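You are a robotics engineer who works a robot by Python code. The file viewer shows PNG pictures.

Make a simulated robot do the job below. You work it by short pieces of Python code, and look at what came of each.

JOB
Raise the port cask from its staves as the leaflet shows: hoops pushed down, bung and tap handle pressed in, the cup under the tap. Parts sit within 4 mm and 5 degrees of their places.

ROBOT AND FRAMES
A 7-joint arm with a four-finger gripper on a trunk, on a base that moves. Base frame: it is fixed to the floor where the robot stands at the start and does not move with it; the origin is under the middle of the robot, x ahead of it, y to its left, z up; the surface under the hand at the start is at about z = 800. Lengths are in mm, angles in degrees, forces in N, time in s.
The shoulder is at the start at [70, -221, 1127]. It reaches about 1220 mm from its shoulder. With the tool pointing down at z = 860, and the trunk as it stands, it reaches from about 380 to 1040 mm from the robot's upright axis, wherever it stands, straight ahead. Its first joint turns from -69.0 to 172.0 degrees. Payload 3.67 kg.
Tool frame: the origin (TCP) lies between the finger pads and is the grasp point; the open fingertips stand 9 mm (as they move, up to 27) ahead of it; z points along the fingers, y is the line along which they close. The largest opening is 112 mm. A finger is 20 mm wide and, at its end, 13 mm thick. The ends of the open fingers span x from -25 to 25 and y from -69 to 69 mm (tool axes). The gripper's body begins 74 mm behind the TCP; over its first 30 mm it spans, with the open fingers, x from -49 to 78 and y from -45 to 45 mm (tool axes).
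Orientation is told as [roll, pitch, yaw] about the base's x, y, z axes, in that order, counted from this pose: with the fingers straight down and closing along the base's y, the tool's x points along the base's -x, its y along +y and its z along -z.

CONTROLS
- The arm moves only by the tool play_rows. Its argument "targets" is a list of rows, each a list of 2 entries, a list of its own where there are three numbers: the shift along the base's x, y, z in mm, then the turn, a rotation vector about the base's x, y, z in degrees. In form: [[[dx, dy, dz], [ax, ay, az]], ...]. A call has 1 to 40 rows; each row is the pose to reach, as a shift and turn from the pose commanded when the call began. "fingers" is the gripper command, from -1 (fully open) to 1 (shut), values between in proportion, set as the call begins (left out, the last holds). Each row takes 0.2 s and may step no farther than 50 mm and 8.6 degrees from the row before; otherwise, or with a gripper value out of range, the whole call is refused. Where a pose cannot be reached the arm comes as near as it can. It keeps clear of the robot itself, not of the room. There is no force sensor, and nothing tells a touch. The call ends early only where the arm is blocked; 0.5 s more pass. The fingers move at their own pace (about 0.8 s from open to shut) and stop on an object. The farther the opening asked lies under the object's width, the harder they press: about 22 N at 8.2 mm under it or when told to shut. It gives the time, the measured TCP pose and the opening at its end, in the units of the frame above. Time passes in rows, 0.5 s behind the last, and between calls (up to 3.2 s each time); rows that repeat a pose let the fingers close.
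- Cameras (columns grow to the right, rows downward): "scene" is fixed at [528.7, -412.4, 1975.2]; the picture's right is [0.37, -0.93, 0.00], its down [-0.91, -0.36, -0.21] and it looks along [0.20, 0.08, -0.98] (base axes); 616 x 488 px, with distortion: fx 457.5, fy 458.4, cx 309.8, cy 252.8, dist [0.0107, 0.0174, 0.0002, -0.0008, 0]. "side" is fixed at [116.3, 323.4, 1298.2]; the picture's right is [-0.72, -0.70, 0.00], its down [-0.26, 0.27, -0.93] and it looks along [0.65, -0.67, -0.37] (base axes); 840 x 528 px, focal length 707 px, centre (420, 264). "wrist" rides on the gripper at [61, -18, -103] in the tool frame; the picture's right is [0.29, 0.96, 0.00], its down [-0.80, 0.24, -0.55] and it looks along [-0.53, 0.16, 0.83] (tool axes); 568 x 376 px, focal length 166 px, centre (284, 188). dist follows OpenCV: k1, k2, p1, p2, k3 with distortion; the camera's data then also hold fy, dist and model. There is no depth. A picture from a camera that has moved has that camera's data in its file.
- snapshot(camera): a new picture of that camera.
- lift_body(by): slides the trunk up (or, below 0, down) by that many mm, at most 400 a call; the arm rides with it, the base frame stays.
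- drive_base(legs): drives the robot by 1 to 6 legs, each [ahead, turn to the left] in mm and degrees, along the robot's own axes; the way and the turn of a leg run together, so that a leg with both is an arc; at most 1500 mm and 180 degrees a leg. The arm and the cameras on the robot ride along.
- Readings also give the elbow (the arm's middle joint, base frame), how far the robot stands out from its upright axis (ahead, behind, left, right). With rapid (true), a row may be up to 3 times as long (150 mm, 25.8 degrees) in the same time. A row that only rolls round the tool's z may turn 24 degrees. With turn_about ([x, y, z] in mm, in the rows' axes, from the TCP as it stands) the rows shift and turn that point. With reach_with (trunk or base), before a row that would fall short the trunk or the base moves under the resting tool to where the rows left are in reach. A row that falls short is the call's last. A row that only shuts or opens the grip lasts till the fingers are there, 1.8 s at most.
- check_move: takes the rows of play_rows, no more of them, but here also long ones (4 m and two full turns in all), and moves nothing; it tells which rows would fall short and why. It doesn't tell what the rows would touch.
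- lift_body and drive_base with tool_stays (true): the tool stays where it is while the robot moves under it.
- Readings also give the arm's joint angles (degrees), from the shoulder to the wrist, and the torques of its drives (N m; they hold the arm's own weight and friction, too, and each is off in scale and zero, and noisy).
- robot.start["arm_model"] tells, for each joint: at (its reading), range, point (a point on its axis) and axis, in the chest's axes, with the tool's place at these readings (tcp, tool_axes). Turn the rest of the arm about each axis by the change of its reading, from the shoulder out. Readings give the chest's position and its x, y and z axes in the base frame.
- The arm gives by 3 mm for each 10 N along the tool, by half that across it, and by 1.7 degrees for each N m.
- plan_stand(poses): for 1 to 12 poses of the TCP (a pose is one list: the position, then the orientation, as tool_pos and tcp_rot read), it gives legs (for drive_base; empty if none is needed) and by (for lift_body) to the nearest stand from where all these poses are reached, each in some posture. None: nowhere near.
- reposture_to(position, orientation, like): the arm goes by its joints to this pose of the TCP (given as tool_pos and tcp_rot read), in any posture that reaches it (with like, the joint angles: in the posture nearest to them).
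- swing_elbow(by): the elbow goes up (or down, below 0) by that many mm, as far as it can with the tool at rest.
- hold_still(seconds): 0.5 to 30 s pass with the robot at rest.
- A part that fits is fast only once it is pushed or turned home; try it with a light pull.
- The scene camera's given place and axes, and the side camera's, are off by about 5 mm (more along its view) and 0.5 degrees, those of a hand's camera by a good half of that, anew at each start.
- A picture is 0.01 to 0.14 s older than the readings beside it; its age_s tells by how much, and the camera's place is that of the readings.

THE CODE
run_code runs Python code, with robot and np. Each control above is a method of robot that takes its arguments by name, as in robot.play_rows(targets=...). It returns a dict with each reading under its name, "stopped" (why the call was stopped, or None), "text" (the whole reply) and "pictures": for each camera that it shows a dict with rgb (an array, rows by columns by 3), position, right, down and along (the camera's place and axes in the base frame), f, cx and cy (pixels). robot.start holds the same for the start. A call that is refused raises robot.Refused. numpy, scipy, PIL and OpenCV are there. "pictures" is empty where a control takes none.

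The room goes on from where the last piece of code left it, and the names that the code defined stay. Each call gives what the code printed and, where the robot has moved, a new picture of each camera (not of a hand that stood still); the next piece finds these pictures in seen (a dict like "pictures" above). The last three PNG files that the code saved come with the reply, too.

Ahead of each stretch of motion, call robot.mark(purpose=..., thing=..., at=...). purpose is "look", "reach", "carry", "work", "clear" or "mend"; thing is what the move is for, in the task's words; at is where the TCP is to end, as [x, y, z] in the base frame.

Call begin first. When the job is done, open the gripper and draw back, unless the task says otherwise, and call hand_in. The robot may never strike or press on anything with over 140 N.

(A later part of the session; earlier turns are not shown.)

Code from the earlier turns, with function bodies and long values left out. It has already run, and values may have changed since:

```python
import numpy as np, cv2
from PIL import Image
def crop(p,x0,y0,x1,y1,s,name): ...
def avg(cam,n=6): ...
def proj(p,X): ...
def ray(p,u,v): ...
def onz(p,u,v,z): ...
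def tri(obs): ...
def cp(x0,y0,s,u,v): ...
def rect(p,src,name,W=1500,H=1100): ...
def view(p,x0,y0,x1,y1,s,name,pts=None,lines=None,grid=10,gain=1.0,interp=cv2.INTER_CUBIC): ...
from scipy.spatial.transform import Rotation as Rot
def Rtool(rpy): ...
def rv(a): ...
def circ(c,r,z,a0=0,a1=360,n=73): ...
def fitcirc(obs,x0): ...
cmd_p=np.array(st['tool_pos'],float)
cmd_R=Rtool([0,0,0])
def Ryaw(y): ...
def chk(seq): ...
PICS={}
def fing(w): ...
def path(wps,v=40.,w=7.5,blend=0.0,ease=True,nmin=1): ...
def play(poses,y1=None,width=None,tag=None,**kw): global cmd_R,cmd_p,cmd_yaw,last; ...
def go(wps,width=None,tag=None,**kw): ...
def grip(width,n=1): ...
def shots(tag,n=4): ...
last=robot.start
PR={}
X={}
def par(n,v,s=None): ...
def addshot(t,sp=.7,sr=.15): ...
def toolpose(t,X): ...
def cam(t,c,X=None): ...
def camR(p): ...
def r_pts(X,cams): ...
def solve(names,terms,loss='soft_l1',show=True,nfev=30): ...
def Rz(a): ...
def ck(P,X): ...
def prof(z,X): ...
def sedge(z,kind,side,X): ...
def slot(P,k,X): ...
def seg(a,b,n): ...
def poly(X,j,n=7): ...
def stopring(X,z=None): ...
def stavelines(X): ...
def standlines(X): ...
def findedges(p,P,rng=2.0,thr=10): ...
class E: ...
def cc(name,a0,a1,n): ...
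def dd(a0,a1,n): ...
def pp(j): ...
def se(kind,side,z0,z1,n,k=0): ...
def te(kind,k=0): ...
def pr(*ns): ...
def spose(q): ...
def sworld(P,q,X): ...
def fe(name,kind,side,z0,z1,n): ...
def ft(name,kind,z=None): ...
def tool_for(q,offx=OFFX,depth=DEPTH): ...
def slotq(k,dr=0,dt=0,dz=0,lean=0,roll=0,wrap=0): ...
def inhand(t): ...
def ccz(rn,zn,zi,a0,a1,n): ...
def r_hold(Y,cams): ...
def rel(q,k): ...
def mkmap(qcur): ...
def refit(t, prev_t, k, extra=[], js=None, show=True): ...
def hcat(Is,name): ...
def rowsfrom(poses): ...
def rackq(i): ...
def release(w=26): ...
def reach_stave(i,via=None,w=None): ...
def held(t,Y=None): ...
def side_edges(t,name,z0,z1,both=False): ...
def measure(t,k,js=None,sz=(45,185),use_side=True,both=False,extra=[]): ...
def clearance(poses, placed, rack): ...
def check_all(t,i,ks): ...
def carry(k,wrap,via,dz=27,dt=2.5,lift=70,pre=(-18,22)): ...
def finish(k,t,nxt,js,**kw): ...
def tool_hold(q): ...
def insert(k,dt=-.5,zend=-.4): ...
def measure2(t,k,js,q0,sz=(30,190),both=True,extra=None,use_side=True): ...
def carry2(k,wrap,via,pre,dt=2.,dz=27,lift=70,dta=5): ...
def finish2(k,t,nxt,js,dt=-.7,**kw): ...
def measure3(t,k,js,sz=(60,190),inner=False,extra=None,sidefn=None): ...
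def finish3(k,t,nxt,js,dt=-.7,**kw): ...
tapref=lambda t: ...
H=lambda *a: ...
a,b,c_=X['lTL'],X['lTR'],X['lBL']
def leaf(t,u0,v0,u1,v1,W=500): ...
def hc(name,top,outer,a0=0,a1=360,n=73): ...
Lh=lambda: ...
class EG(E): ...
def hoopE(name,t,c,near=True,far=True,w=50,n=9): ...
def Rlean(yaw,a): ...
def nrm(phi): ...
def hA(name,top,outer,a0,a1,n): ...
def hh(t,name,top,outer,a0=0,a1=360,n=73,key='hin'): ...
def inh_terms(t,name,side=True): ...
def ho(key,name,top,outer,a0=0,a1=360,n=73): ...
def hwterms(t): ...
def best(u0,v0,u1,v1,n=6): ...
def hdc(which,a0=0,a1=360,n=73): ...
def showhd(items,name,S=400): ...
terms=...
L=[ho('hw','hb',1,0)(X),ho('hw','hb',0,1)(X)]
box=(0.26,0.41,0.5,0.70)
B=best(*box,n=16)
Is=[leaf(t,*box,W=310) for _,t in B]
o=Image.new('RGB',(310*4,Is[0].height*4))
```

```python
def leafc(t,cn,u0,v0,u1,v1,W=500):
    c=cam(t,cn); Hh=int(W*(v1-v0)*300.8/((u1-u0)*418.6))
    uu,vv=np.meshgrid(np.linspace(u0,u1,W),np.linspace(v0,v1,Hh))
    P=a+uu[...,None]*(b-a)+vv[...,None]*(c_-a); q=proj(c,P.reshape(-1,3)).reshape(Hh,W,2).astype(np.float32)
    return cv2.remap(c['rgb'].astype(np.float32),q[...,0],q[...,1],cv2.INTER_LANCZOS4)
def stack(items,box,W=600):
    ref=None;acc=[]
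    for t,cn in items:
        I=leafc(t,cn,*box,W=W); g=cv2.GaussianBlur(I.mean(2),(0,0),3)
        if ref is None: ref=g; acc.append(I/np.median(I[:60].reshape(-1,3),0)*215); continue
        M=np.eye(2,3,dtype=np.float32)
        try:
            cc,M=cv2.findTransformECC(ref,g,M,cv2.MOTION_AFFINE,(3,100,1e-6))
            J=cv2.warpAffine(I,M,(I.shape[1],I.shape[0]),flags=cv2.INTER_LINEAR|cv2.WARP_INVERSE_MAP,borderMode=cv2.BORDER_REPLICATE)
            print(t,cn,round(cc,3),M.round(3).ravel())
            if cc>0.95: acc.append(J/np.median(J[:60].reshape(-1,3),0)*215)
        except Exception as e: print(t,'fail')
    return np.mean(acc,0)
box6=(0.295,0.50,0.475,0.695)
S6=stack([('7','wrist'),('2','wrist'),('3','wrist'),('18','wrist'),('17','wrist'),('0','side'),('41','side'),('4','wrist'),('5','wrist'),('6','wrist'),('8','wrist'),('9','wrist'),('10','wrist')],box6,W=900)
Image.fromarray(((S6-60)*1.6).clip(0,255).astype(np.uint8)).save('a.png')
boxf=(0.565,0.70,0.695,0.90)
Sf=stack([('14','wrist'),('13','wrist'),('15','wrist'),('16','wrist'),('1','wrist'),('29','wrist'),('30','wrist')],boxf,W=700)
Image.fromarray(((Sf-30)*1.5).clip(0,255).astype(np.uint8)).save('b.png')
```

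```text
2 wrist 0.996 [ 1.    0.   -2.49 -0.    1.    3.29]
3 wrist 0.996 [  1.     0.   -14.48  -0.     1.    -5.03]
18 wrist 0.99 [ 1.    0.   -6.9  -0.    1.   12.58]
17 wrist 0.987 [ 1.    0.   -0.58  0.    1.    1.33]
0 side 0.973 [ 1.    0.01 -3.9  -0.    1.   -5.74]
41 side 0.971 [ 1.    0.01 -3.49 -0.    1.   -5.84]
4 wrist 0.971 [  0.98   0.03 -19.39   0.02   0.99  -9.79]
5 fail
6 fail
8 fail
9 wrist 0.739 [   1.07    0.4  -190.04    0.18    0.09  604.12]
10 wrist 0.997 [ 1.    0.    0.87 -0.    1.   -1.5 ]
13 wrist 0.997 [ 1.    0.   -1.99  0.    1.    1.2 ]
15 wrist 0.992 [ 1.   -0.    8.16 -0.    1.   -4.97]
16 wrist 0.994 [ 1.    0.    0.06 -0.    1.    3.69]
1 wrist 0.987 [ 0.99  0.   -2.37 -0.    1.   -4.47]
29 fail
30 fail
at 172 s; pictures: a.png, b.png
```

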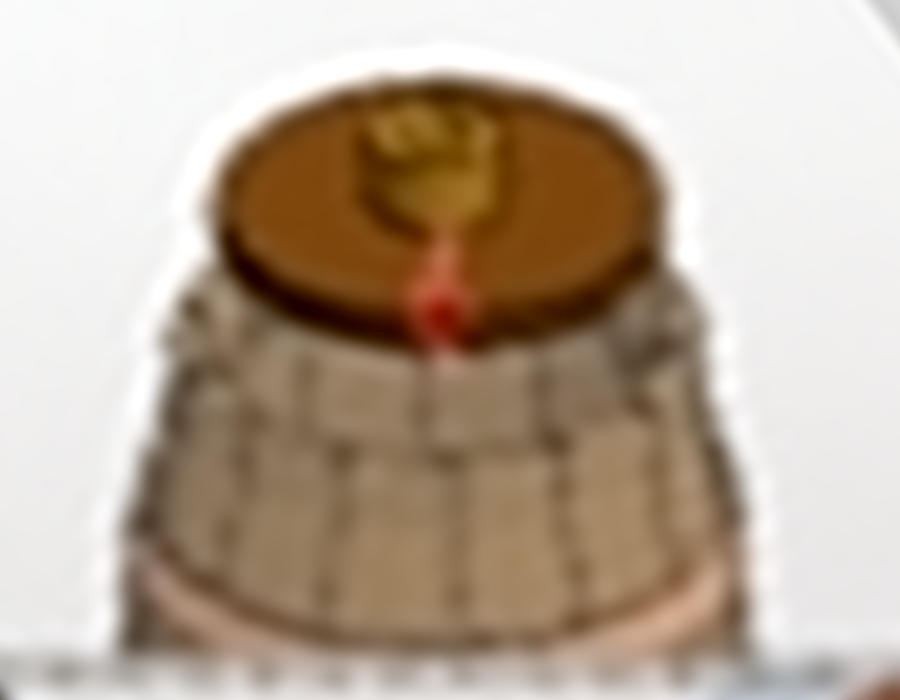

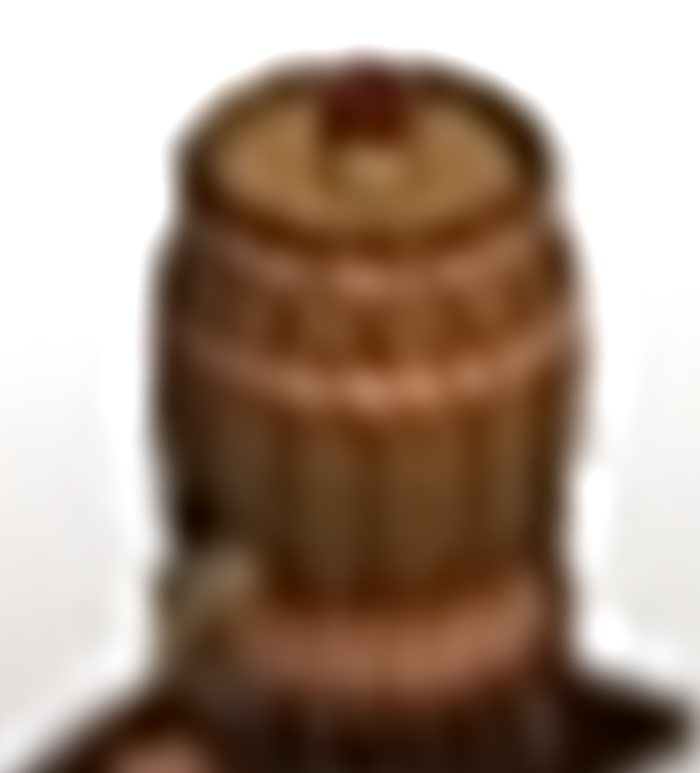

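```python
am=robot.start['arm_model']; print(am)
def edgepose(phi,flip=False,th=80.7,out=0.,zc=None,cen=None):
    cen=X['hw'][:3] if cen is None else cen
    R=Rlean(phi-90,-th)
    if flip: R=R@rv([0,0,180])
    m=ho('hw','hb',0,0,phi,phi,1)(X)[0]*.5+ho('hw','hb',1,0,phi,phi,1)(X)[0]*.5-0.15*nrm(phi)
    return m-R[:,2]*(25.4+out),R
for phi in (205,218,231,244,256,270):
    p,R=edgepose(phi,out=40)
    poses,y1=path([(cmd_p+[0,0,30],(90,cmd_R)),(np.array([*(X['C']+170*nrm(phi)[:2]),1150]),(phi-90,Rlean(phi-90,-45))),(p,(phi-90,R)),(edgepose(phi)[0],(phi-90,R))],v=40,w=8)
    print(phi,len(poses),robot.check_move(targets=rowsfrom(poses))['text'])
```

```text
{'at': [169.21, 2.31, -31.94, 114.31, 4.56, -55.39, -34.41], 'range': [[-66.0, 170.0], [-23.0, 147.0], [-147.0, 147.0], [2.0, 144.0], [-164.0, 164.0], [-115.0, 115.0], [-172.0, 172.0]], 'point': [[69.9, -135.7, 0.1], [69.9, -221.0, 0.2], [99.0, -227.3, 153.3], [197.4, -261.2, 504.0], [320.4, -341.9, 446.8], [542.1, -493.8, 261.6], [542.1, -493.9, 206.6]], 'axis': [[0.0, -1.0, 0.0004], [0.9823, -0.0001, -0.1871], [0.1869, -0.04, 0.9816], [0.5261, 0.8479, -0.0657], [0.6791, -0.4654, -0.5676], [-0.5652, -0.825, 0.0002], [0.0002, -0.0004, -1.0]], 'slides': [False, False, False, False, False, False, False], 'tcp': [542.1, -493.9, 40.1], 'tool_axes': [[-1.0, 0.0, -0.0002], [0.0, 1.0, -0.0004], [0.0002, -0.0004, -1.0]]}
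205 19 every row is in reach
218 20 every row is in reach
231 22 every row is in reach
244 24 every row is in reach
256 25 every row is in reach
270 27 would fall short: row 25, 26, 27 (row 25: joint 3, 7 at its end (1 is at the shoulder); short by 9.0 mm and 3.0 degrees; another posture of the arm reaches the last pose; with reach_with the robot looks for a place from which the rows are in reach)
at 172 s; pictures: scene, wrist, side
```

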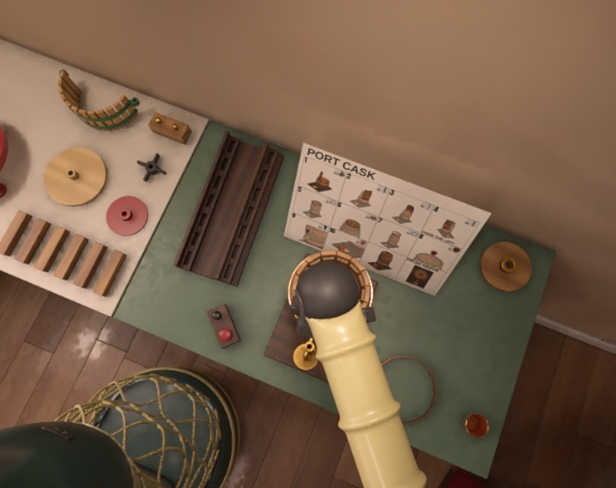

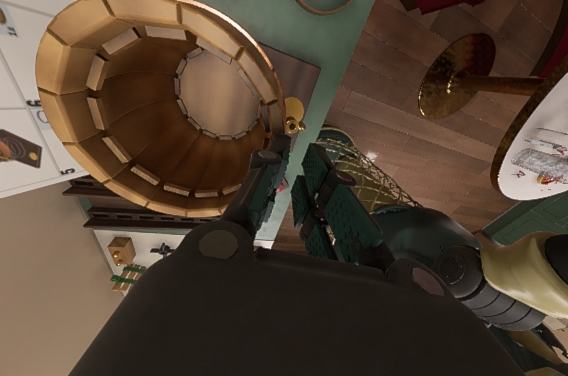

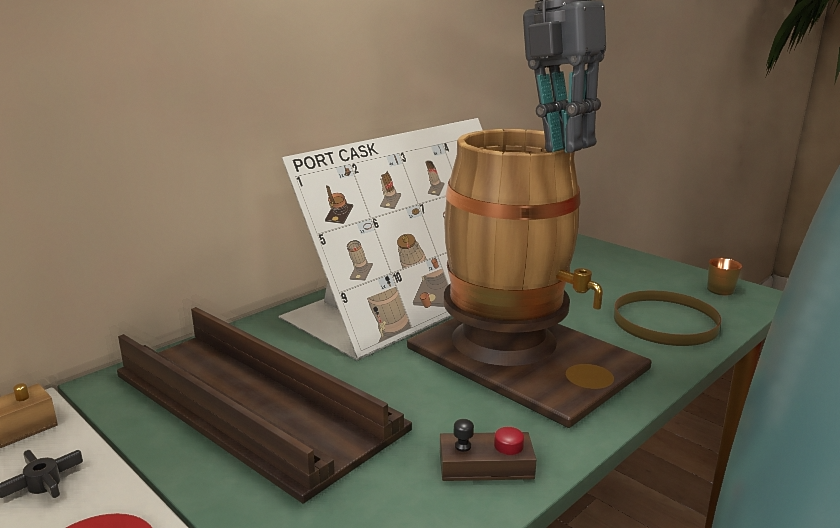

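```python
def clear_cask(poses,w):
    o=[]
    for p,R in poses:
        Q=np.array([[x,y,z] for x in (-25,-5,5,25) for y in (-w/2-13,-w/2,w/2,w/2+13) for z in (26,0,-30,-60)]+[[x,y,-74] for x in (-49,0,78) for y in (-45,0,45)])@R.T+p
        r=np.hypot(*(Q[:,:2]-X['C']).T); rs=prof(np.clip(Q[:,2],885,1103)-X['zf'][0],X)+10.5
        d=np.hypot(np.maximum(r-rs,0),np.maximum(Q[:,2]-1103,0)); o.append(d.min())
    return np.round(o,0)
phi=205.1; pe,Re=edgepose(phi,out=12); pe=pe+[1.2,0,0]
from scipy.interpolate import PchipInterpolator
from scipy.spatial.transform import Slerp
def tippath(tips,R1,n,ss,rs=None,ahead=26.):
    t0=cmd_p+cmd_R[:,2]*ahead
    f=PchipInterpolator([0]+list(ss),np.vstack([t0]+list(tips)))
    sl=Slerp([0,1],Rot.from_matrix([cmd_R,R1])); o=[]
    for i in range(1,n+1):
        s=i/n; u=np.interp(s,*(rs or ([0,1],[0,1]))); R=sl(u).as_matrix(); o.append((f(s)-R[:,2]*ahead,R))
    return o
Cc=np.array([*X['C'],0])
tips=[Cc+92*nrm(182)+[0,0,1126],Cc+122*nrm(194)+[0,0,1100],Cc+122*nrm(phi)+[0,0,1048],pe+Re[:,2]*26]
poses=tippath(tips,Re,16,[0.15,0.45,0.8,1],([0,0.07,0.85,1],[0,0.02,1,1]))
print(clear_cask(poses,24)); print(robot.check_move(targets=rowsfrom(poses))['text'])
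rr=np.array([np.r_[r[0],r[1]] for r in rowsfrom(poses)]); d=np.diff(np.vstack([np.zeros(6),rr]),axis=0); print(np.linalg.norm(d[:,:3],axis=1).round(0),np.linalg.norm(d[:,3:],axis=1).round(1))
```

```text
[11. 21. 23. 23. 24. 26. 28. 29. 31. 34. 37. 37. 37. 31. 22. 11.]
every row is in reach
[13. 10.  8. 12. 14. 14. 13. 12. 14. 15. 14. 13. 10.  8. 10. 11.] [1.7 6.6 7.3 7.3 7.3 7.3 7.3 7.3 7.3 7.3 7.3 7.3 7.3 4.4 0.  0. ]
at 172 s; pictures: scene, wrist, side
```

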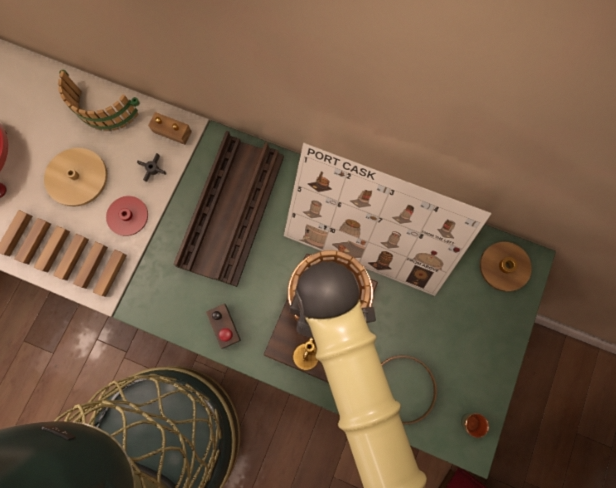

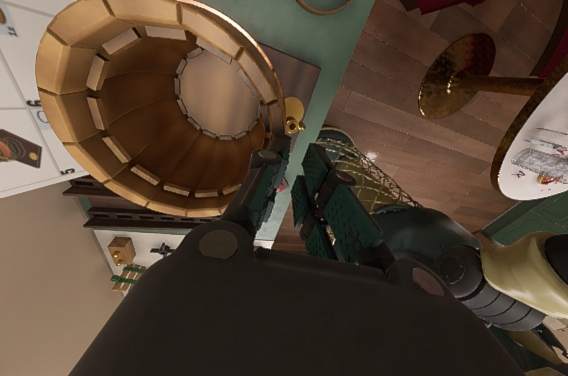

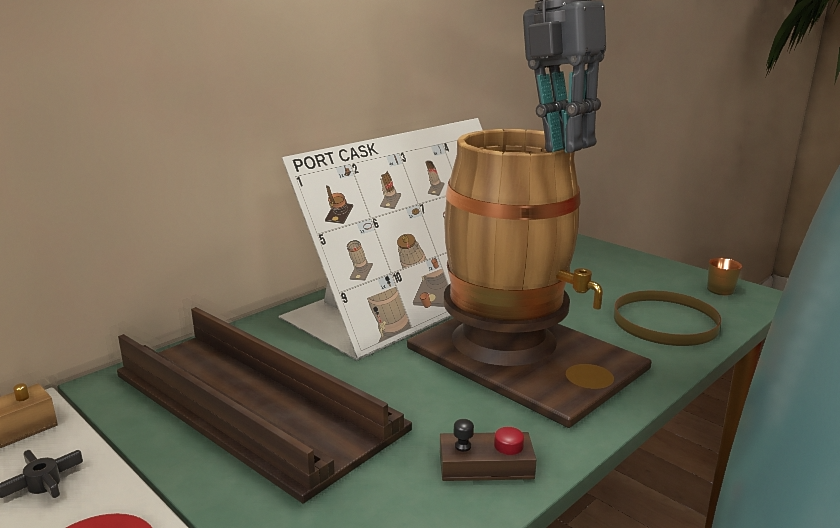

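```python
robot.mark(purpose='mend',thing='wide hoop',at=[float(v) for v in edgepose(phi)[0]])
play(poses,phi-90,width=25)
shots('42'); addshot('42')
print(last['text'])
def padlines(t,w,tip=26.2):
    tp,tR=toolpose(t,X); o=[]
    for sy in (-1,1):
        for x0,x1 in ((-25,-5),(5,25)):
            o.append((np.array([[x0,sy*w/2,0],[x0,sy*w/2,tip],[x1,sy*w/2,tip],[x1,sy*w/2,0]])@tR.T+tp,(255,0,255)))
    return o
L=[ho('hw','hb',1,0,120,290)(X),ho('hw','hb',1,1,120,290)(X),ho('hw','hb',0,1,120,290)(X)]+padlines('42',last['width'])
view(cam('42','side'),550,150,650,240,10,'a.png',lines=L,grid=10)
view(cam('42','wrist'),200,60,380,220,6,'b.png',lines=L,grid=20,gain=1.4)
view(cam('42','scene'),280,240,390,370,7,'c.png',lines=[circ(X['C'],75.8,1103),circ(X['C'],65.3,1103)],grid=10)
```

```text
t=175.9 cmd [ 543.6 -451.7 1040.3] err [-3.6 -0.7 -0.1] rot err [-0.09 -0.04 -0.2 ] w 24.4 j [147.1, 128.8, 48.0, 138.5, -96.3, -38.3, -99.7]
time: 175.9
tool_pos: [540.0, -452.4, 1040.2]
tcp_rot: [-80.7, 0.1, 114.9]
width: 24.4
joint angles: [147.1, 128.8, 48.0, 138.5, -96.3, -38.3, -99.7]
joint torques: [5.09, -18.21, 13.56, 5.04, 0.21, 2.37, -0.12]
elbow: [-74.6, -642.4, 858.5]
joints allow a turn about the tool's z of: [270.0, -70.0]
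trunk travel left (down, up): [-575.0, 265.0]
robot x, y, heading: [-4.0, -1.4, -0.0]
stands out: [579.0, 280.0, 300.0, 734.0]
chest position: [0.6, -1.3, 1126.1]
chest axes: [[1.0, -0.0002, -0.0001], [0.0002, 1.0, 0.0006], [0.0001, -0.0006, 1.0]]
at 176 s; pictures: scene, wrist, side, a.png, b.png, c.png
```

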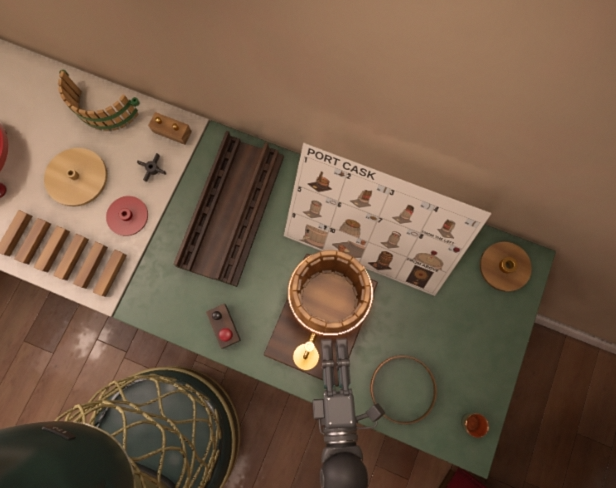

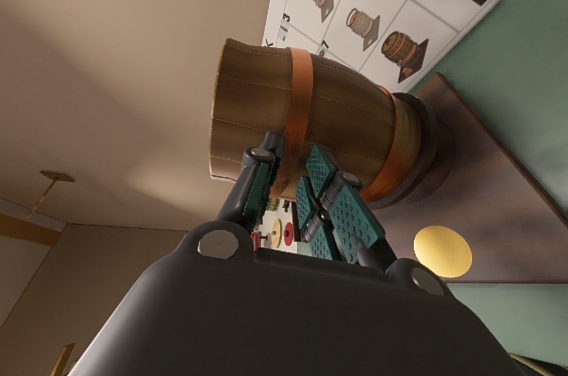

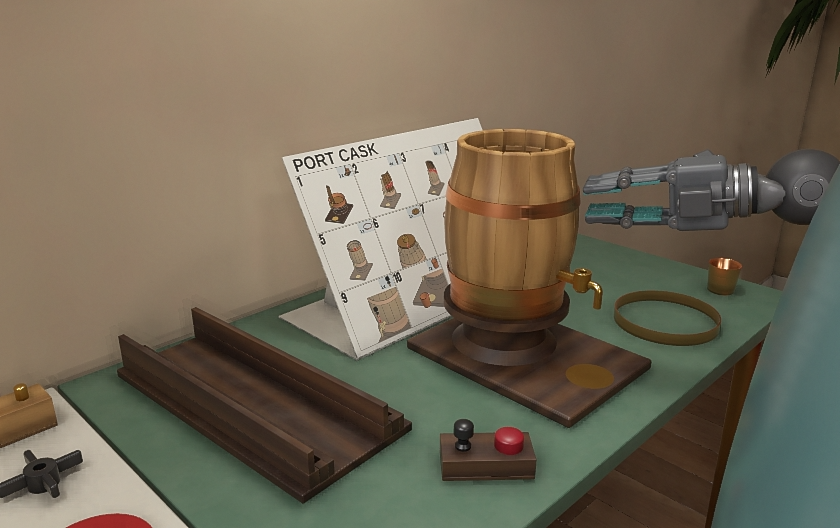

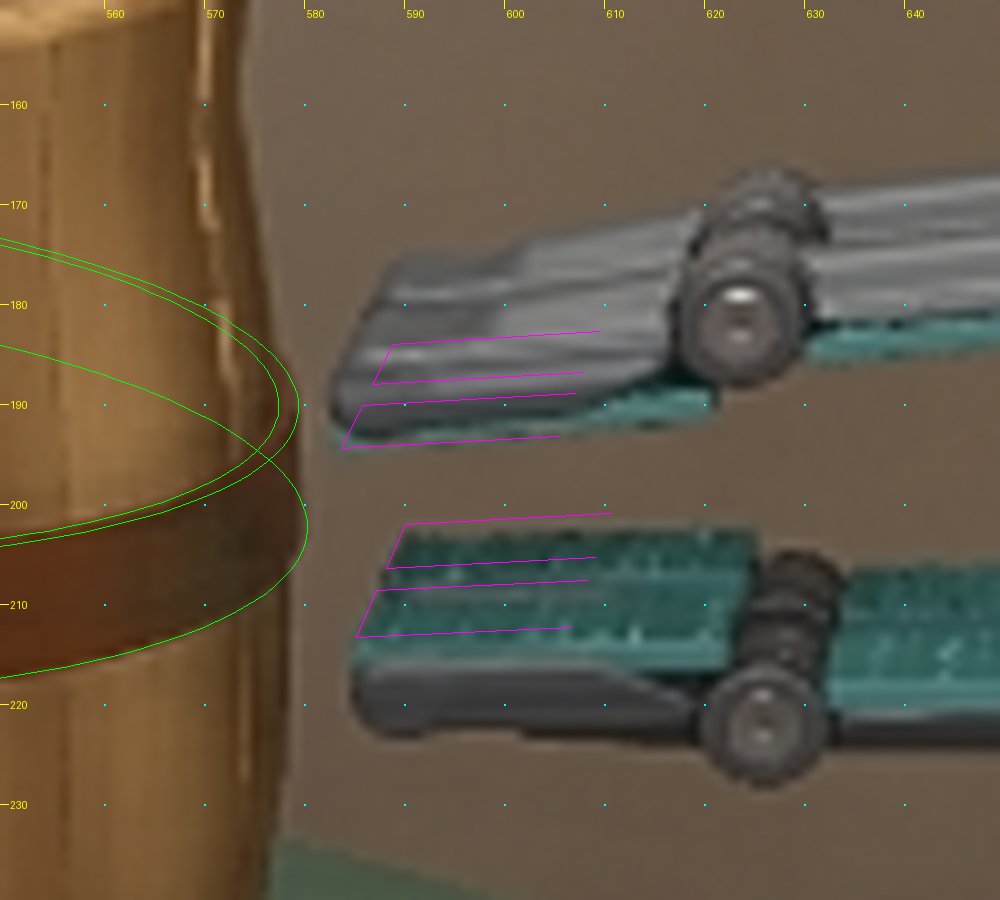

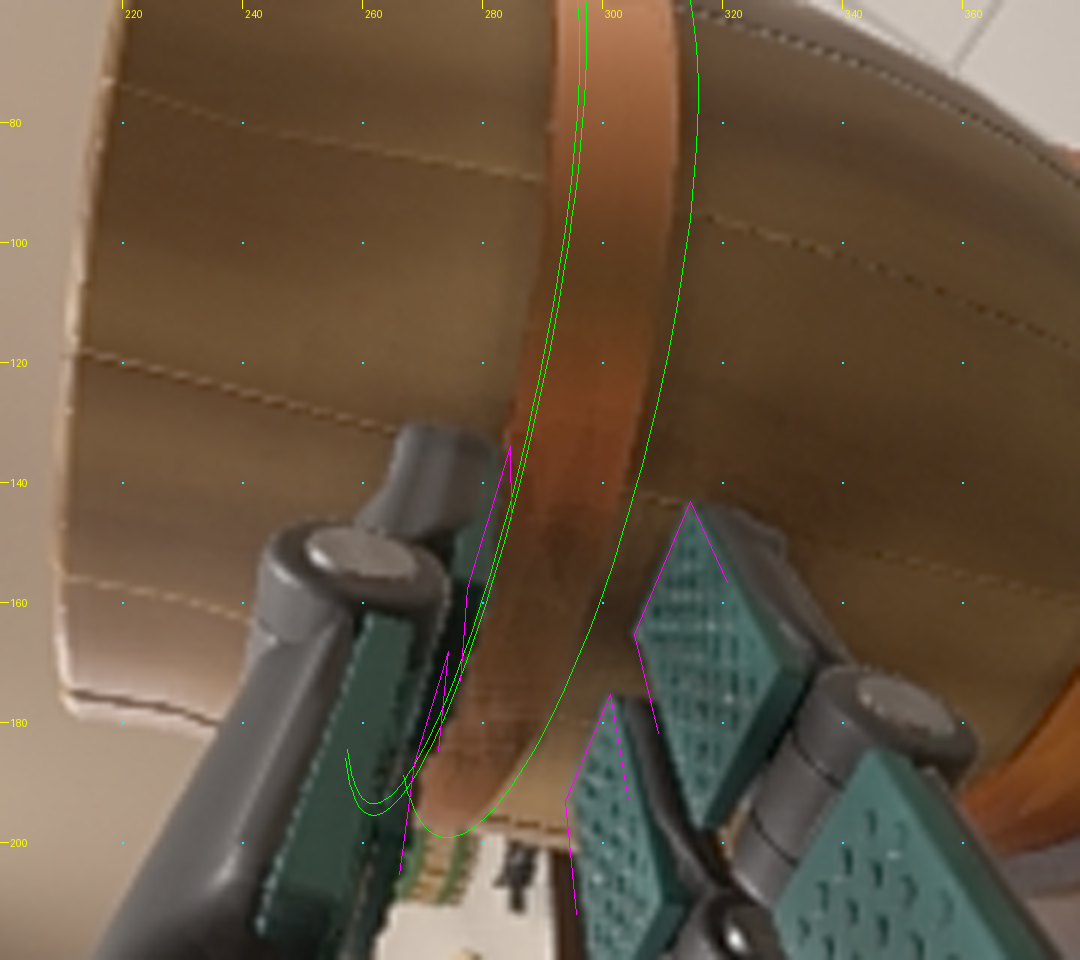

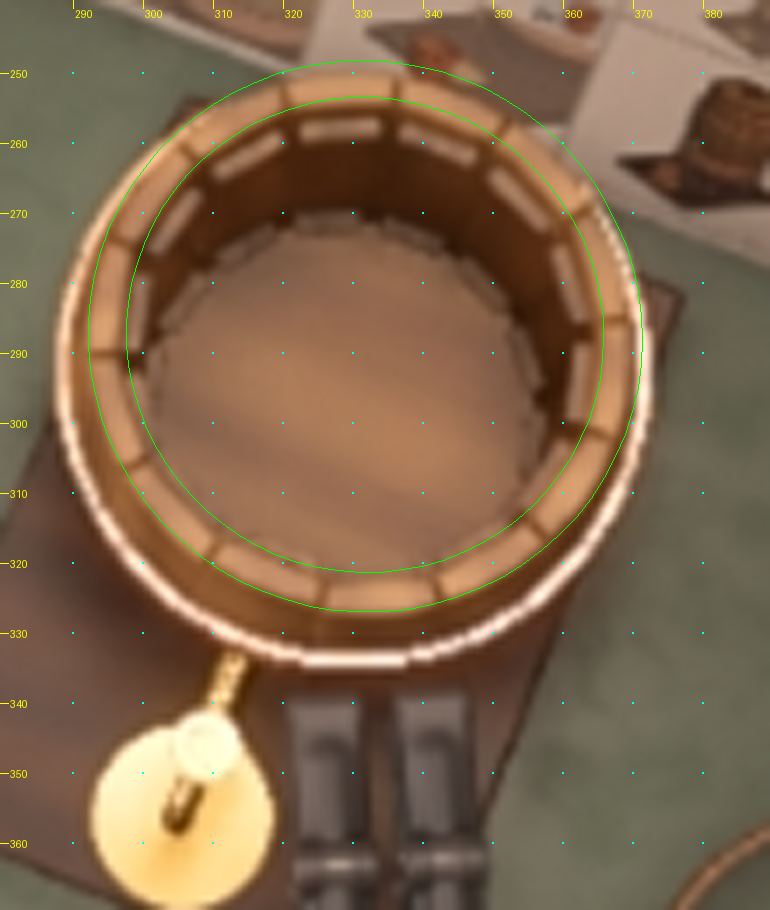

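```python
def topsE(t,cn,a0,a1,n,z=1103,dr=-1.0):
    return E(t,cn,lambda X:circ(X['tops'][:2],X['tops'][2]+dr,z,a0,a1,n),0.4,5)
X['tops']=np.array([652.5,-400,74.2]); PR['tops']=(X['tops'].copy(),np.array([3,3,3.]))
def seg(f0,f1,ss=(.2,.5,.8)): return lambda X:np.vstack([f0(X)*(1-s)+s*f1(X) for s in ss])
def tsil(a_): return lambda X:np.vstack([circ(X['tops'][:2],X['tops'][2],z_,a_,a_,1) for z_ in (1098,1094,1090,1087)])
terms=hwterms('42')+[EG('42','scene',ho('hw','hb',0,1,85,150,10)),EG('42','scene',ho('hw','hb',0,1,250,290,6)),
   E('42','wrist',ho('hw','hb',1,1,212,270,12),0.4,4),E('42','wrist',ho('hw','hb',0,1,200,270,14),0.4,4),
   topsE('42','wrist',180,255,12),topsE('42','side',260,350,12),
   E('42','side',tsil(42),0.3,4),E('42','side',tsil(212),0.3,4),
   E('42','wrist',dd(0,330,12),0.4,6)]
X['hw'][2]+=0.5; X['hw'][3]=-0.3
for rng in (3.5,2,1.5):
    for t_ in terms: t_.find(rng)
    solve(['hw','T42','tops'],terms)
L=[ho('hw','hb',1,1,150,290)(X),ho('hw','hb',0,1,150,290)(X),circ(X['tops'][:2],X['tops'][2]-1,1103,150,290),dd(0,360,40)(X),ck(circ([0,0],X['rim'][0],X['rim'][1],150,290),X)]+padlines('42',last['width'])
view(cam('42','wrist'),195,30,480,285,4,'b.png',lines=L,grid=20,gain=1.4)
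print(ho('hw','hb',0,0,0,315,8)(X)[:,2].round(1)); print(toolpose('42',X)[0]-cmd_p)
```

```text
rms 1.3279039874992868 137
hw [ 651.54 -400.6  1029.07   -0.89   -1.05] +- [0.62 0.26 0.23 0.15 0.25]
T42 [-0.34 -0.57  0.09 -0.09  0.22  0.07] +- [0.34 0.41 0.17 0.1  0.09 0.14]
tops [ 655.47 -401.55   73.23] +- [0.49 0.63 0.15]
rms 0.9736375484463119 137
hw [ 650.06 -400.83 1029.23   -1.     -0.7 ] +- [0.45 0.23 0.22 0.14 0.22]
T42 [-0.01 -0.5   0.19 -0.13  0.31  0.06] +- [0.33 0.4  0.17 0.1  0.08 0.14]
tops [ 655.85 -401.98   73.28] +- [0.43 0.56 0.14]
rms 0.8876261328523343 137
hw [ 650.26 -400.86 1029.34   -1.06   -0.84] +- [0.44 0.23 0.22 0.14 0.22]
T42 [ 0.06 -0.37  0.23 -0.16  0.31  0.08] +- [0.33 0.4  0.17 0.1  0.08 0.14]
tops [ 655.87 -402.03   73.28] +- [0.42 0.55 0.14]
[1030.6 1029.1 1027.7 1027.3 1028.1 1029.6 1030.9 1031.4]
[-2.09 -1.16 -0.03]
at 176 s; pictures: b.png
```

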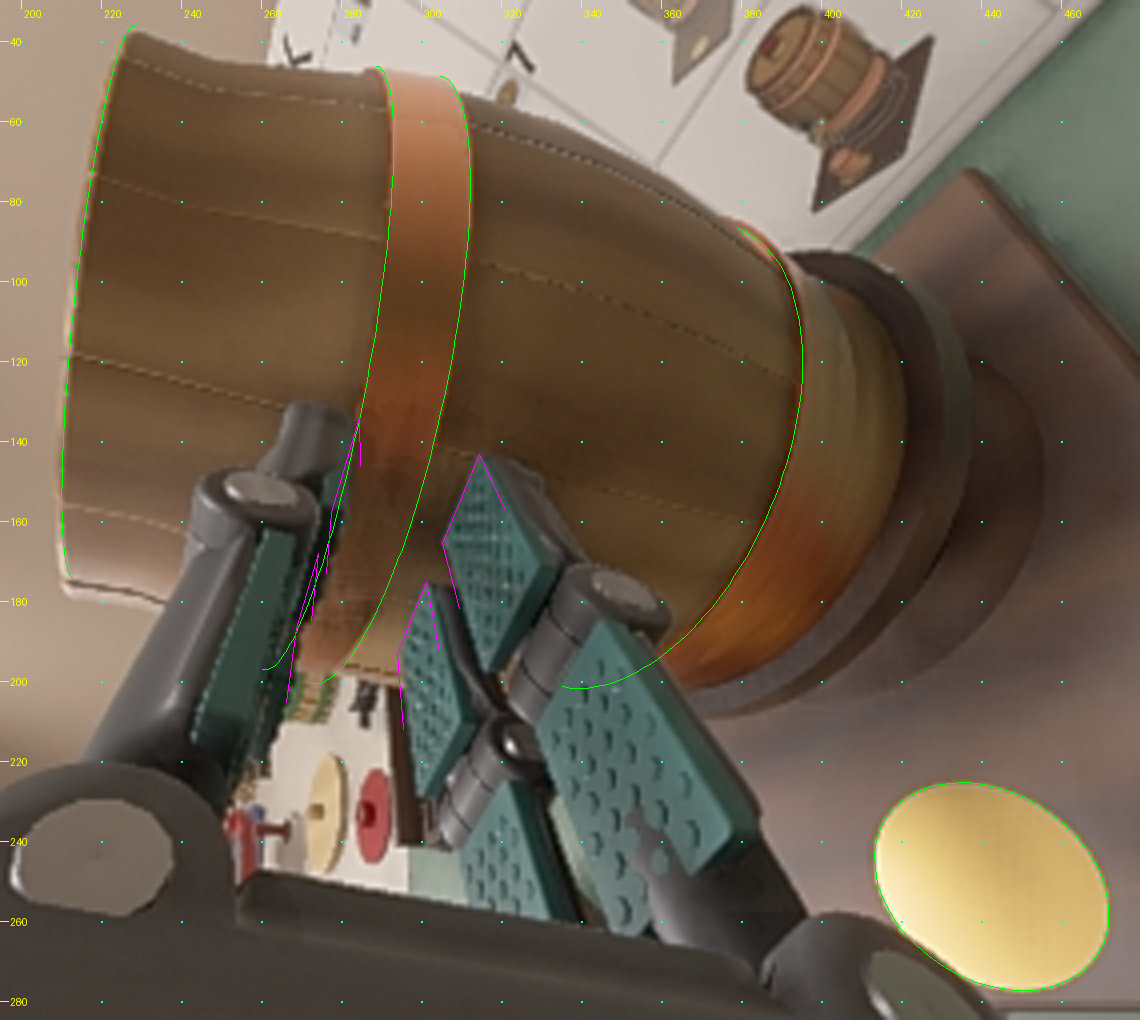

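```python
from scipy.ndimage import map_coordinates
def ridge(t,cn,cen,z,rs,angs):
    c=cam(t,cn); g=c['rgb'].astype(float).mean(2); o=[]
    for a_ in angs:
        P=np.array([[cen[0]+r*np.cos(np.radians(a_+da)),cen[1]+r*np.sin(np.radians(a_+da)),z] for da in (-3,0,3) for r in rs]); q=proj(c,P)
        v=map_coordinates(g,[q[:,1],q[:,0]],order=3).reshape(3,-1).mean(0); i=v.argmax()
        lo=max(v[:i+1].min(),v[i:].min()); wv=np.clip(v-(v[i]+lo)/2,0,None)
        j0=i
        while j0>0 and wv[j0-1]>0: j0-=1
        j1=i
        while j1<len(v)-1 and wv[j1+1]>0: j1+=1
        o.append((rs[j0:j1+1]*wv[j0:j1+1]).sum()/wv[j0:j1+1].sum())
    return np.array(o)
def cfit(angs,r):
    A_=np.c_[np.cos(np.radians(angs)),np.sin(np.radians(angs)),np.ones(len(angs))]; s_=np.linalg.lstsq(A_,r,rcond=None)[0]; return s_,r-A_@s_
angs=np.arange(85,305,10.); r_=ridge('42','scene',X['C'],1045,np.arange(79,93,.2),angs); print(r_.round(1),cfit(angs,r_))
sa=180-0.59+360/14*np.arange(14)
for t in ('38','42'):
    r_=ridge(t,'scene',X['C'],1103,np.arange(62,80,.2),sa); print(t,r_.round(1),cfit(sa,r_)[0])
```

```text
[85.2 85.2 85.8 86.  86.4 86.5 86.8 86.9 87.2 86.9 86.8 86.7 86.2 86.2 85.9 85.5 84.8 84.6 84.2 83.9 83.6 83.4] (array([-2.19,  0.56, 84.66]), array([ 0.15, -0.18,  0.02, -0.13, -0.02, -0.07,  0.05,  0.04,  0.25, -0.02,  0.04,  0.04, -0.17,  0.04,  0.1 ,  0.05, -0.25, -0.05, -0.06, -0.03,
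        0.06,  0.15]))
38 [71.  73.1 72.4 72.7 73.4 73.7 72.3 73.3 74.3 73.5 73.1 73.8 73.9 73.8] [ 0.38  0.43 73.16]
code93:12: RuntimeWarning: invalid value encountered in scalar divide
  o.append((rs[j0:j1+1]*wv[j0:j1+1]).sum()/wv[j0:j1+1].sum())
42 [71.  71.7 71.2  nan 76.8 72.4 67.1 66.9 68.3 69.2 76.5  nan 72.1 72.3] [nan nan nan]
at 176 s; pictures: none, as the robot has not moved
```

```python
X['hw'][:2]=[652.3,-400.3]; PR['hw']=(np.array([652.3,-400.3,1029,0,0]),np.array([.15,.15,20,5,5.]))
X['tops']=np.array([652.4,-400.4,74]); PR['tops']=(X['tops'].copy(),np.array([.4,.4,3.]))
terms=hwterms('42')+[E('42','wrist',ho('hw','hb',1,1,212,270,12),0.4,4),E('42','wrist',ho('hw','hb',0,1,200,270,14),0.4,4),
   E('42','side',tsil(42),0.3,4),E('42','side',tsil(212),0.3,4),E('42','wrist',dd(0,330,12),0.4,6)]
for rng in (2,1.5):
    for t_ in terms: t_.find(rng)
    solve(['hw','T42','tops'],terms)
print(ho('hw','hb',0,0,0,315,8)(X)[:,2].round(1)); off=toolpose('42',X)[0]-cmd_p; print(off)
pe,Re=edgepose(phi); tp,tR=toolpose('42',X)
print('hoop mid in tool frame',tR.T@(pe+Re[:,2]*25.4-tp))
for top,outer in ((1,0),(1,1),(0,0),(0,1)): print(top,outer,((ho('hw','hb',top,outer,phi-10,phi+10,3)(X)-tp)@tR).round(1).tolist())
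```

```text
rms 1.0358994424071921 99
hw [ 652.25 -400.33 1029.1    -0.79   -1.28] +- [0.15 0.15 0.28 0.19 0.17]
T42 [ 0.04 -0.26 -0.29 -0.12  0.3   0.12] +- [0.43 0.42 0.35 0.1  0.1  0.14]
tops [ 652.33 -400.45   74.82] +- [0.26 0.33 0.15]
rms 0.9222937390568922 98
hw [ 652.26 -400.31 1029.07   -0.71   -1.34] +- [0.15 0.15 0.28 0.18 0.17]
T42 [-0.03 -0.3  -0.35 -0.1   0.29  0.1 ] +- [0.43 0.41 0.35 0.1  0.1  0.14]
tops [ 652.38 -400.42   74.8 ] +- [0.26 0.33 0.14]
[1031.1 1029.7 1028.  1026.9 1027.  1028.4 1030.1 1031.3]
[-2.19 -1.09 -0.6 ]
hoop mid in tool frame [-0.74 -2.34 37.91]
1 0 [[-15.4, -10.3, 38.9], [-0.9, -10.4, 37.6], [13.6, -10.9, 38.8]]
1 1 [[-15.8, -9.8, 36.5], [-0.9, -9.9, 35.2], [14.0, -10.5, 36.4]]
0 0 [[-15.5, 5.8, 39.2], [-0.6, 5.8, 37.9], [14.4, 5.2, 39.1]]
0 1 [[-16.0, 6.3, 36.8], [-0.6, 6.2, 35.4], [14.8, 5.6, 36.7]]
at 176 s; pictures: none, as the robot has not moved
```

```python
R=cmd_R.copy(); p_in=cmd_p+R@np.array([-0.7,-2.3,13.6])
robot.mark(purpose='mend',thing='wide hoop',at=[float(v) for v in p_in])
play([(cmd_p+R@np.array([-0.5,-2.0,5.5]),R),(cmd_p+R@np.array([-0.7,-2.3,10.5]),R),(p_in,R)])
shots('43'); addshot('43'); print(last['joint torques'])
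L=[ho('hw','hb',1,0,120,290)(X),ho('hw','hb',1,1,120,290)(X),ho('hw','hb',0,1,120,290)(X)]+padlines('43',last['width'])
hcat([view(cam('43','side'),555,165,615,235,10,None,lines=L,grid=10),view(cam('43','side'),555,165,615,235,10,None,grid=10,gain=1.3)],'a.png')
view(cam('43','wrist'),240,100,350,220,9,'b.png',grid=20,gain=1.5)
view(cam('43','scene'),305,315,365,360,14,'c.png',grid=10)
```

```text
t=176.8 cmd [ 555.8 -445.3 1040.4] err [-3.9 -1.2  0.2] rot err [-0.13  0.05 -0.3 ] w 24.4 j [148.7, 127.4, 45.8, 138.2, -99.0, -37.6, -97.0]
[6.2, -20.49, 12.55, 4.52, 0.14, 2.35, -0.1]
at 177 s; pictures: scene, wrist, side, a.png, b.png, c.png
```

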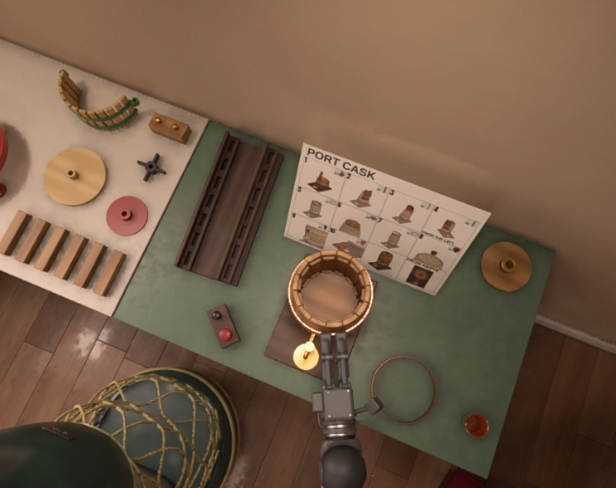

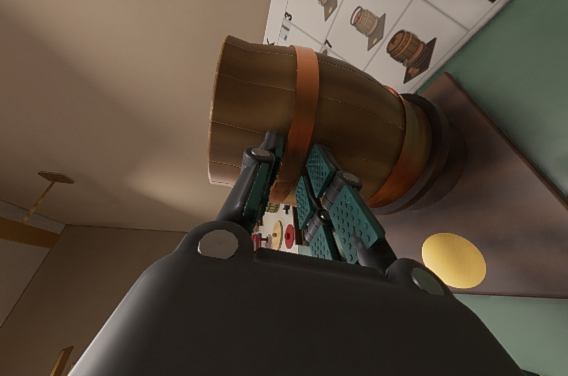

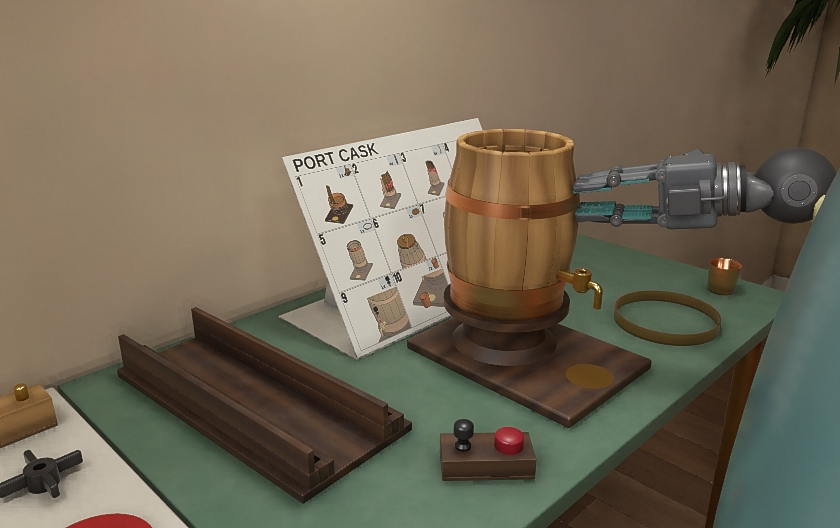

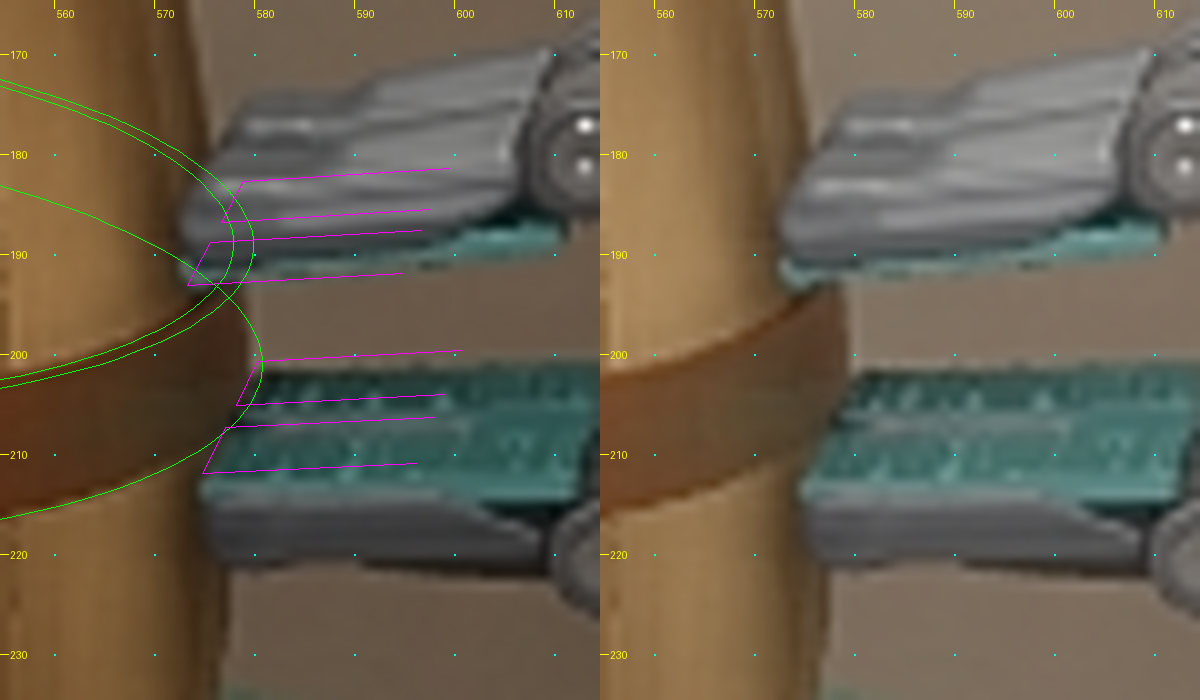

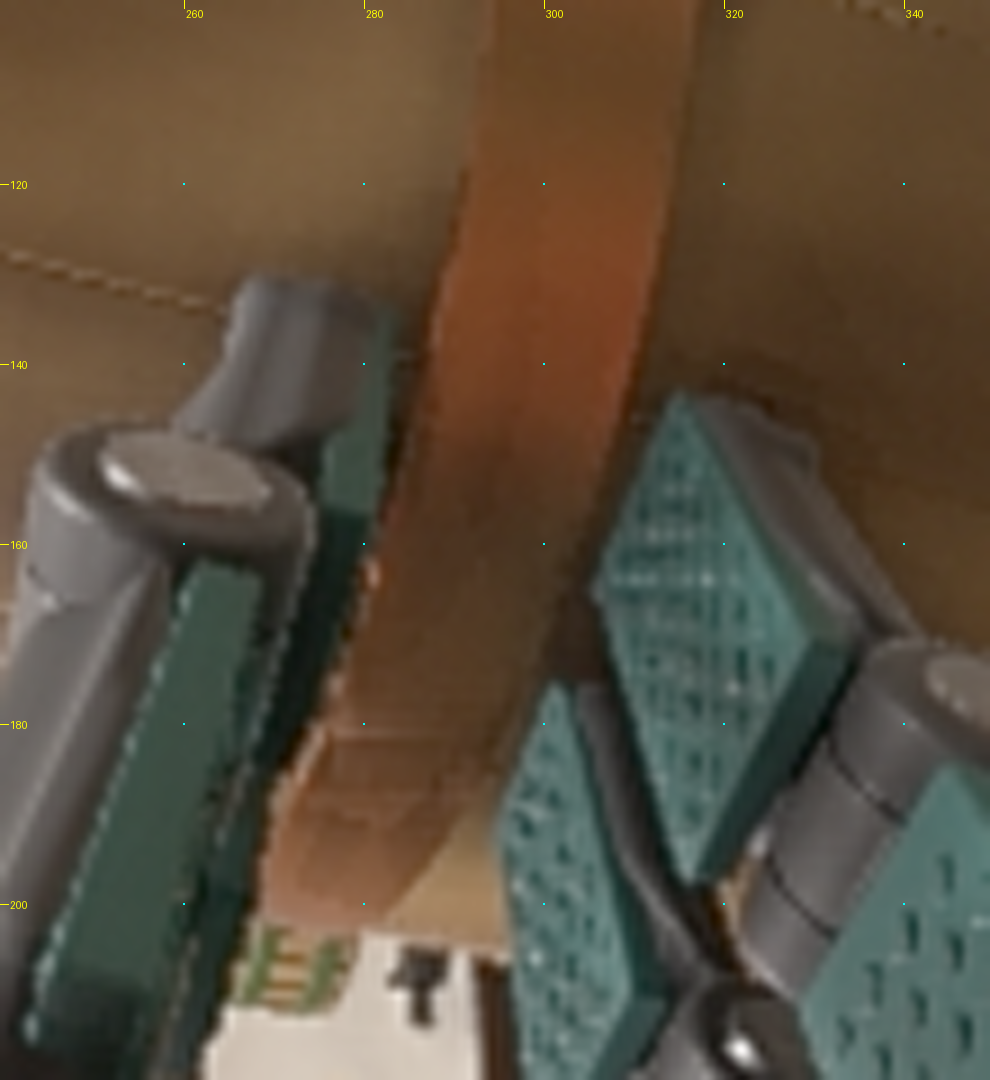

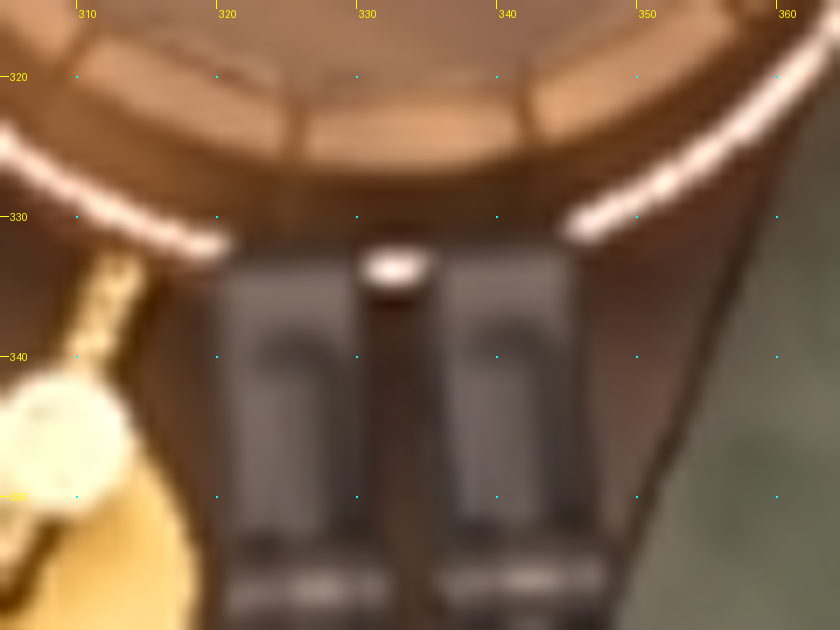

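```python
def hoopstate(t,z=1045,angs=np.r_[np.arange(85,180,10.),np.arange(235,305,10.)]):
    r_=ridge(t,'scene',X['C'],z,np.arange(80,92,.2),angs); s_,e_=cfit(angs,r_); return s_.round(2),e_.std().round(2)
def ledges(t):
    return ridge(t,'scene',X['C'],1083,np.arange(54,68,.2),sa).round(1)
def topsr(t): return ridge(t,'scene',X['C'],1103,np.arange(63,77,.2),sa).round(1)
for t in ('38','42','43'): print(t,hoopstate(t) if t!='38' else '',topsr(t))
D=(PICS['43']['side']['rgb'].astype(float)-PICS['42']['side']['rgb'])[110:330,425:620]
D2=(PICS['43']['scene']['rgb'].astype(float)-PICS['42']['scene']['rgb'])[235:345,278:385]
hcat([Image.fromarray((128+4*D).clip(0,255).astype(np.uint8)).resize((585,660)),Image.fromarray((128+4*D2).clip(0,255).astype(np.uint8)).resize((642,660))],'a.png')
```

```text
38  [71.  73.1 72.4 72.9 73.7 74.1 72.3 73.  74.6 73.4 73.1 73.6 73.7 73.8]
42 (array([-2.18,  0.57, 84.66]), np.float64(0.12)) [71.  71.7 71.2 69.9  nan 73.2 67.1 66.8 68.3 69.2 76.6 71.4 72.1 72.3]
43 (array([-1.38,  0.52, 84.68]), np.float64(0.1)) [71.1 70.4 70.4 69.7  nan 72.8 68.1 68.  69.1 69.6  nan 71.1 71.2 71.1]
at 177 s; pictures: a.png
```

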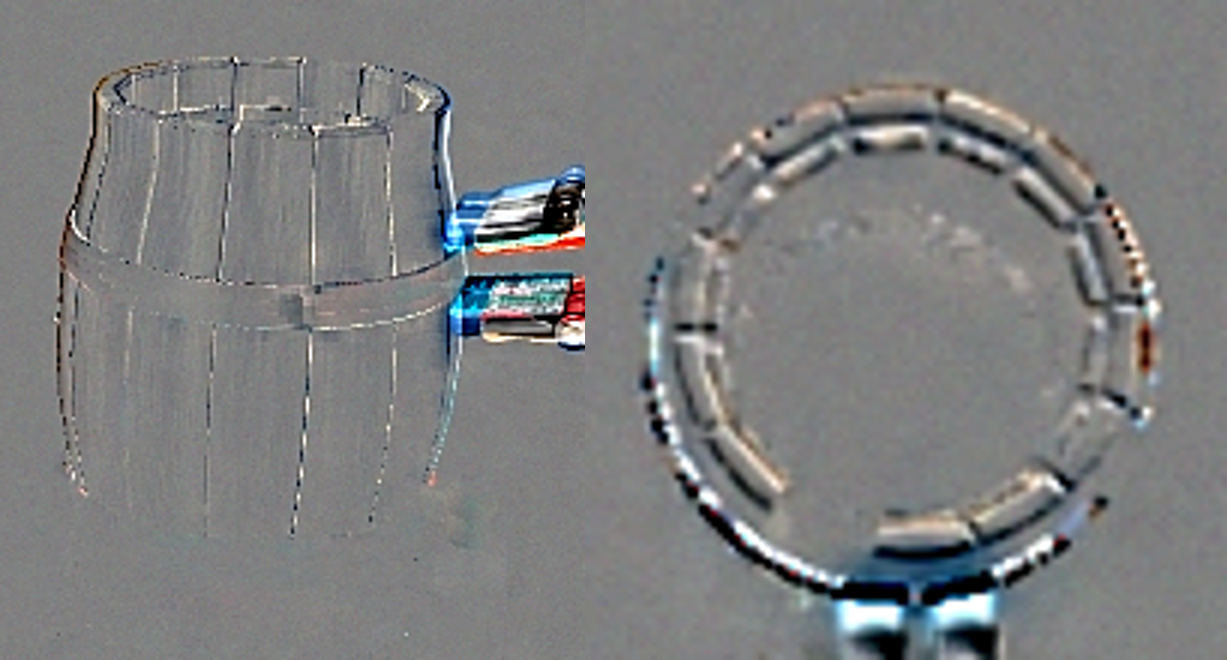

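```python
R=cmd_R.copy(); p_c=cmd_p+R@np.array([0,0,0.8])
play([(p_c,R)]*3,width=8)
w_c=last['width']; print(last['joint torques'])
shots('44'); addshot('44')
if 12<w_c<18:
    tgt=p_c+[0.8,-0.3,9.0]
    robot.mark(purpose='mend',thing='wide hoop',at=[float(v) for v in tgt])
    play([(p_c+(tgt-p_c)*s_,R) for s_ in (.15,.35,.6,.85,1)])
    print(last['joint torques'])
shots('45'); addshot('45')
hcat([view(cam(t,'side'),435,115,615,330,3.4,None,lines=[circ(X['C'],75.8,1103),circ(X['C'],88.7,1036,40,215)],grid=20) for t in ('44','45')],'a.png')
hcat([view(cam(t,'wrist'),200,30,400,220,3.1,None,grid=20,gain=1.4) for t in ('44','45')],'b.png')
```

```text
t=177.9 cmd [ 556.5 -444.9 1040.2] err [-4.4 -1.5 -0. ] rot err [-0.04  0.09  0.1 ] w 17.6 j [148.6, 127.4, 45.8, 138.0, -98.3, -37.5, -97.7]
[6.41, -19.74, 10.89, 5.61, 0.48, 2.64, -0.12]
t=179.1 cmd [ 557.3 -445.2 1049.2] err [-4.3 -2.1 -0.8] rot err [-0.08  0.4   0.2 ] w 17.2 j [148.8, 126.4, 46.4, 137.9, -97.8, -38.0, -96.8]
[9.09, -20.42, 13.52, 6.14, 0.43, 3.78, -0.26]
at 179 s; pictures: scene, wrist, side, a.png, b.png
```

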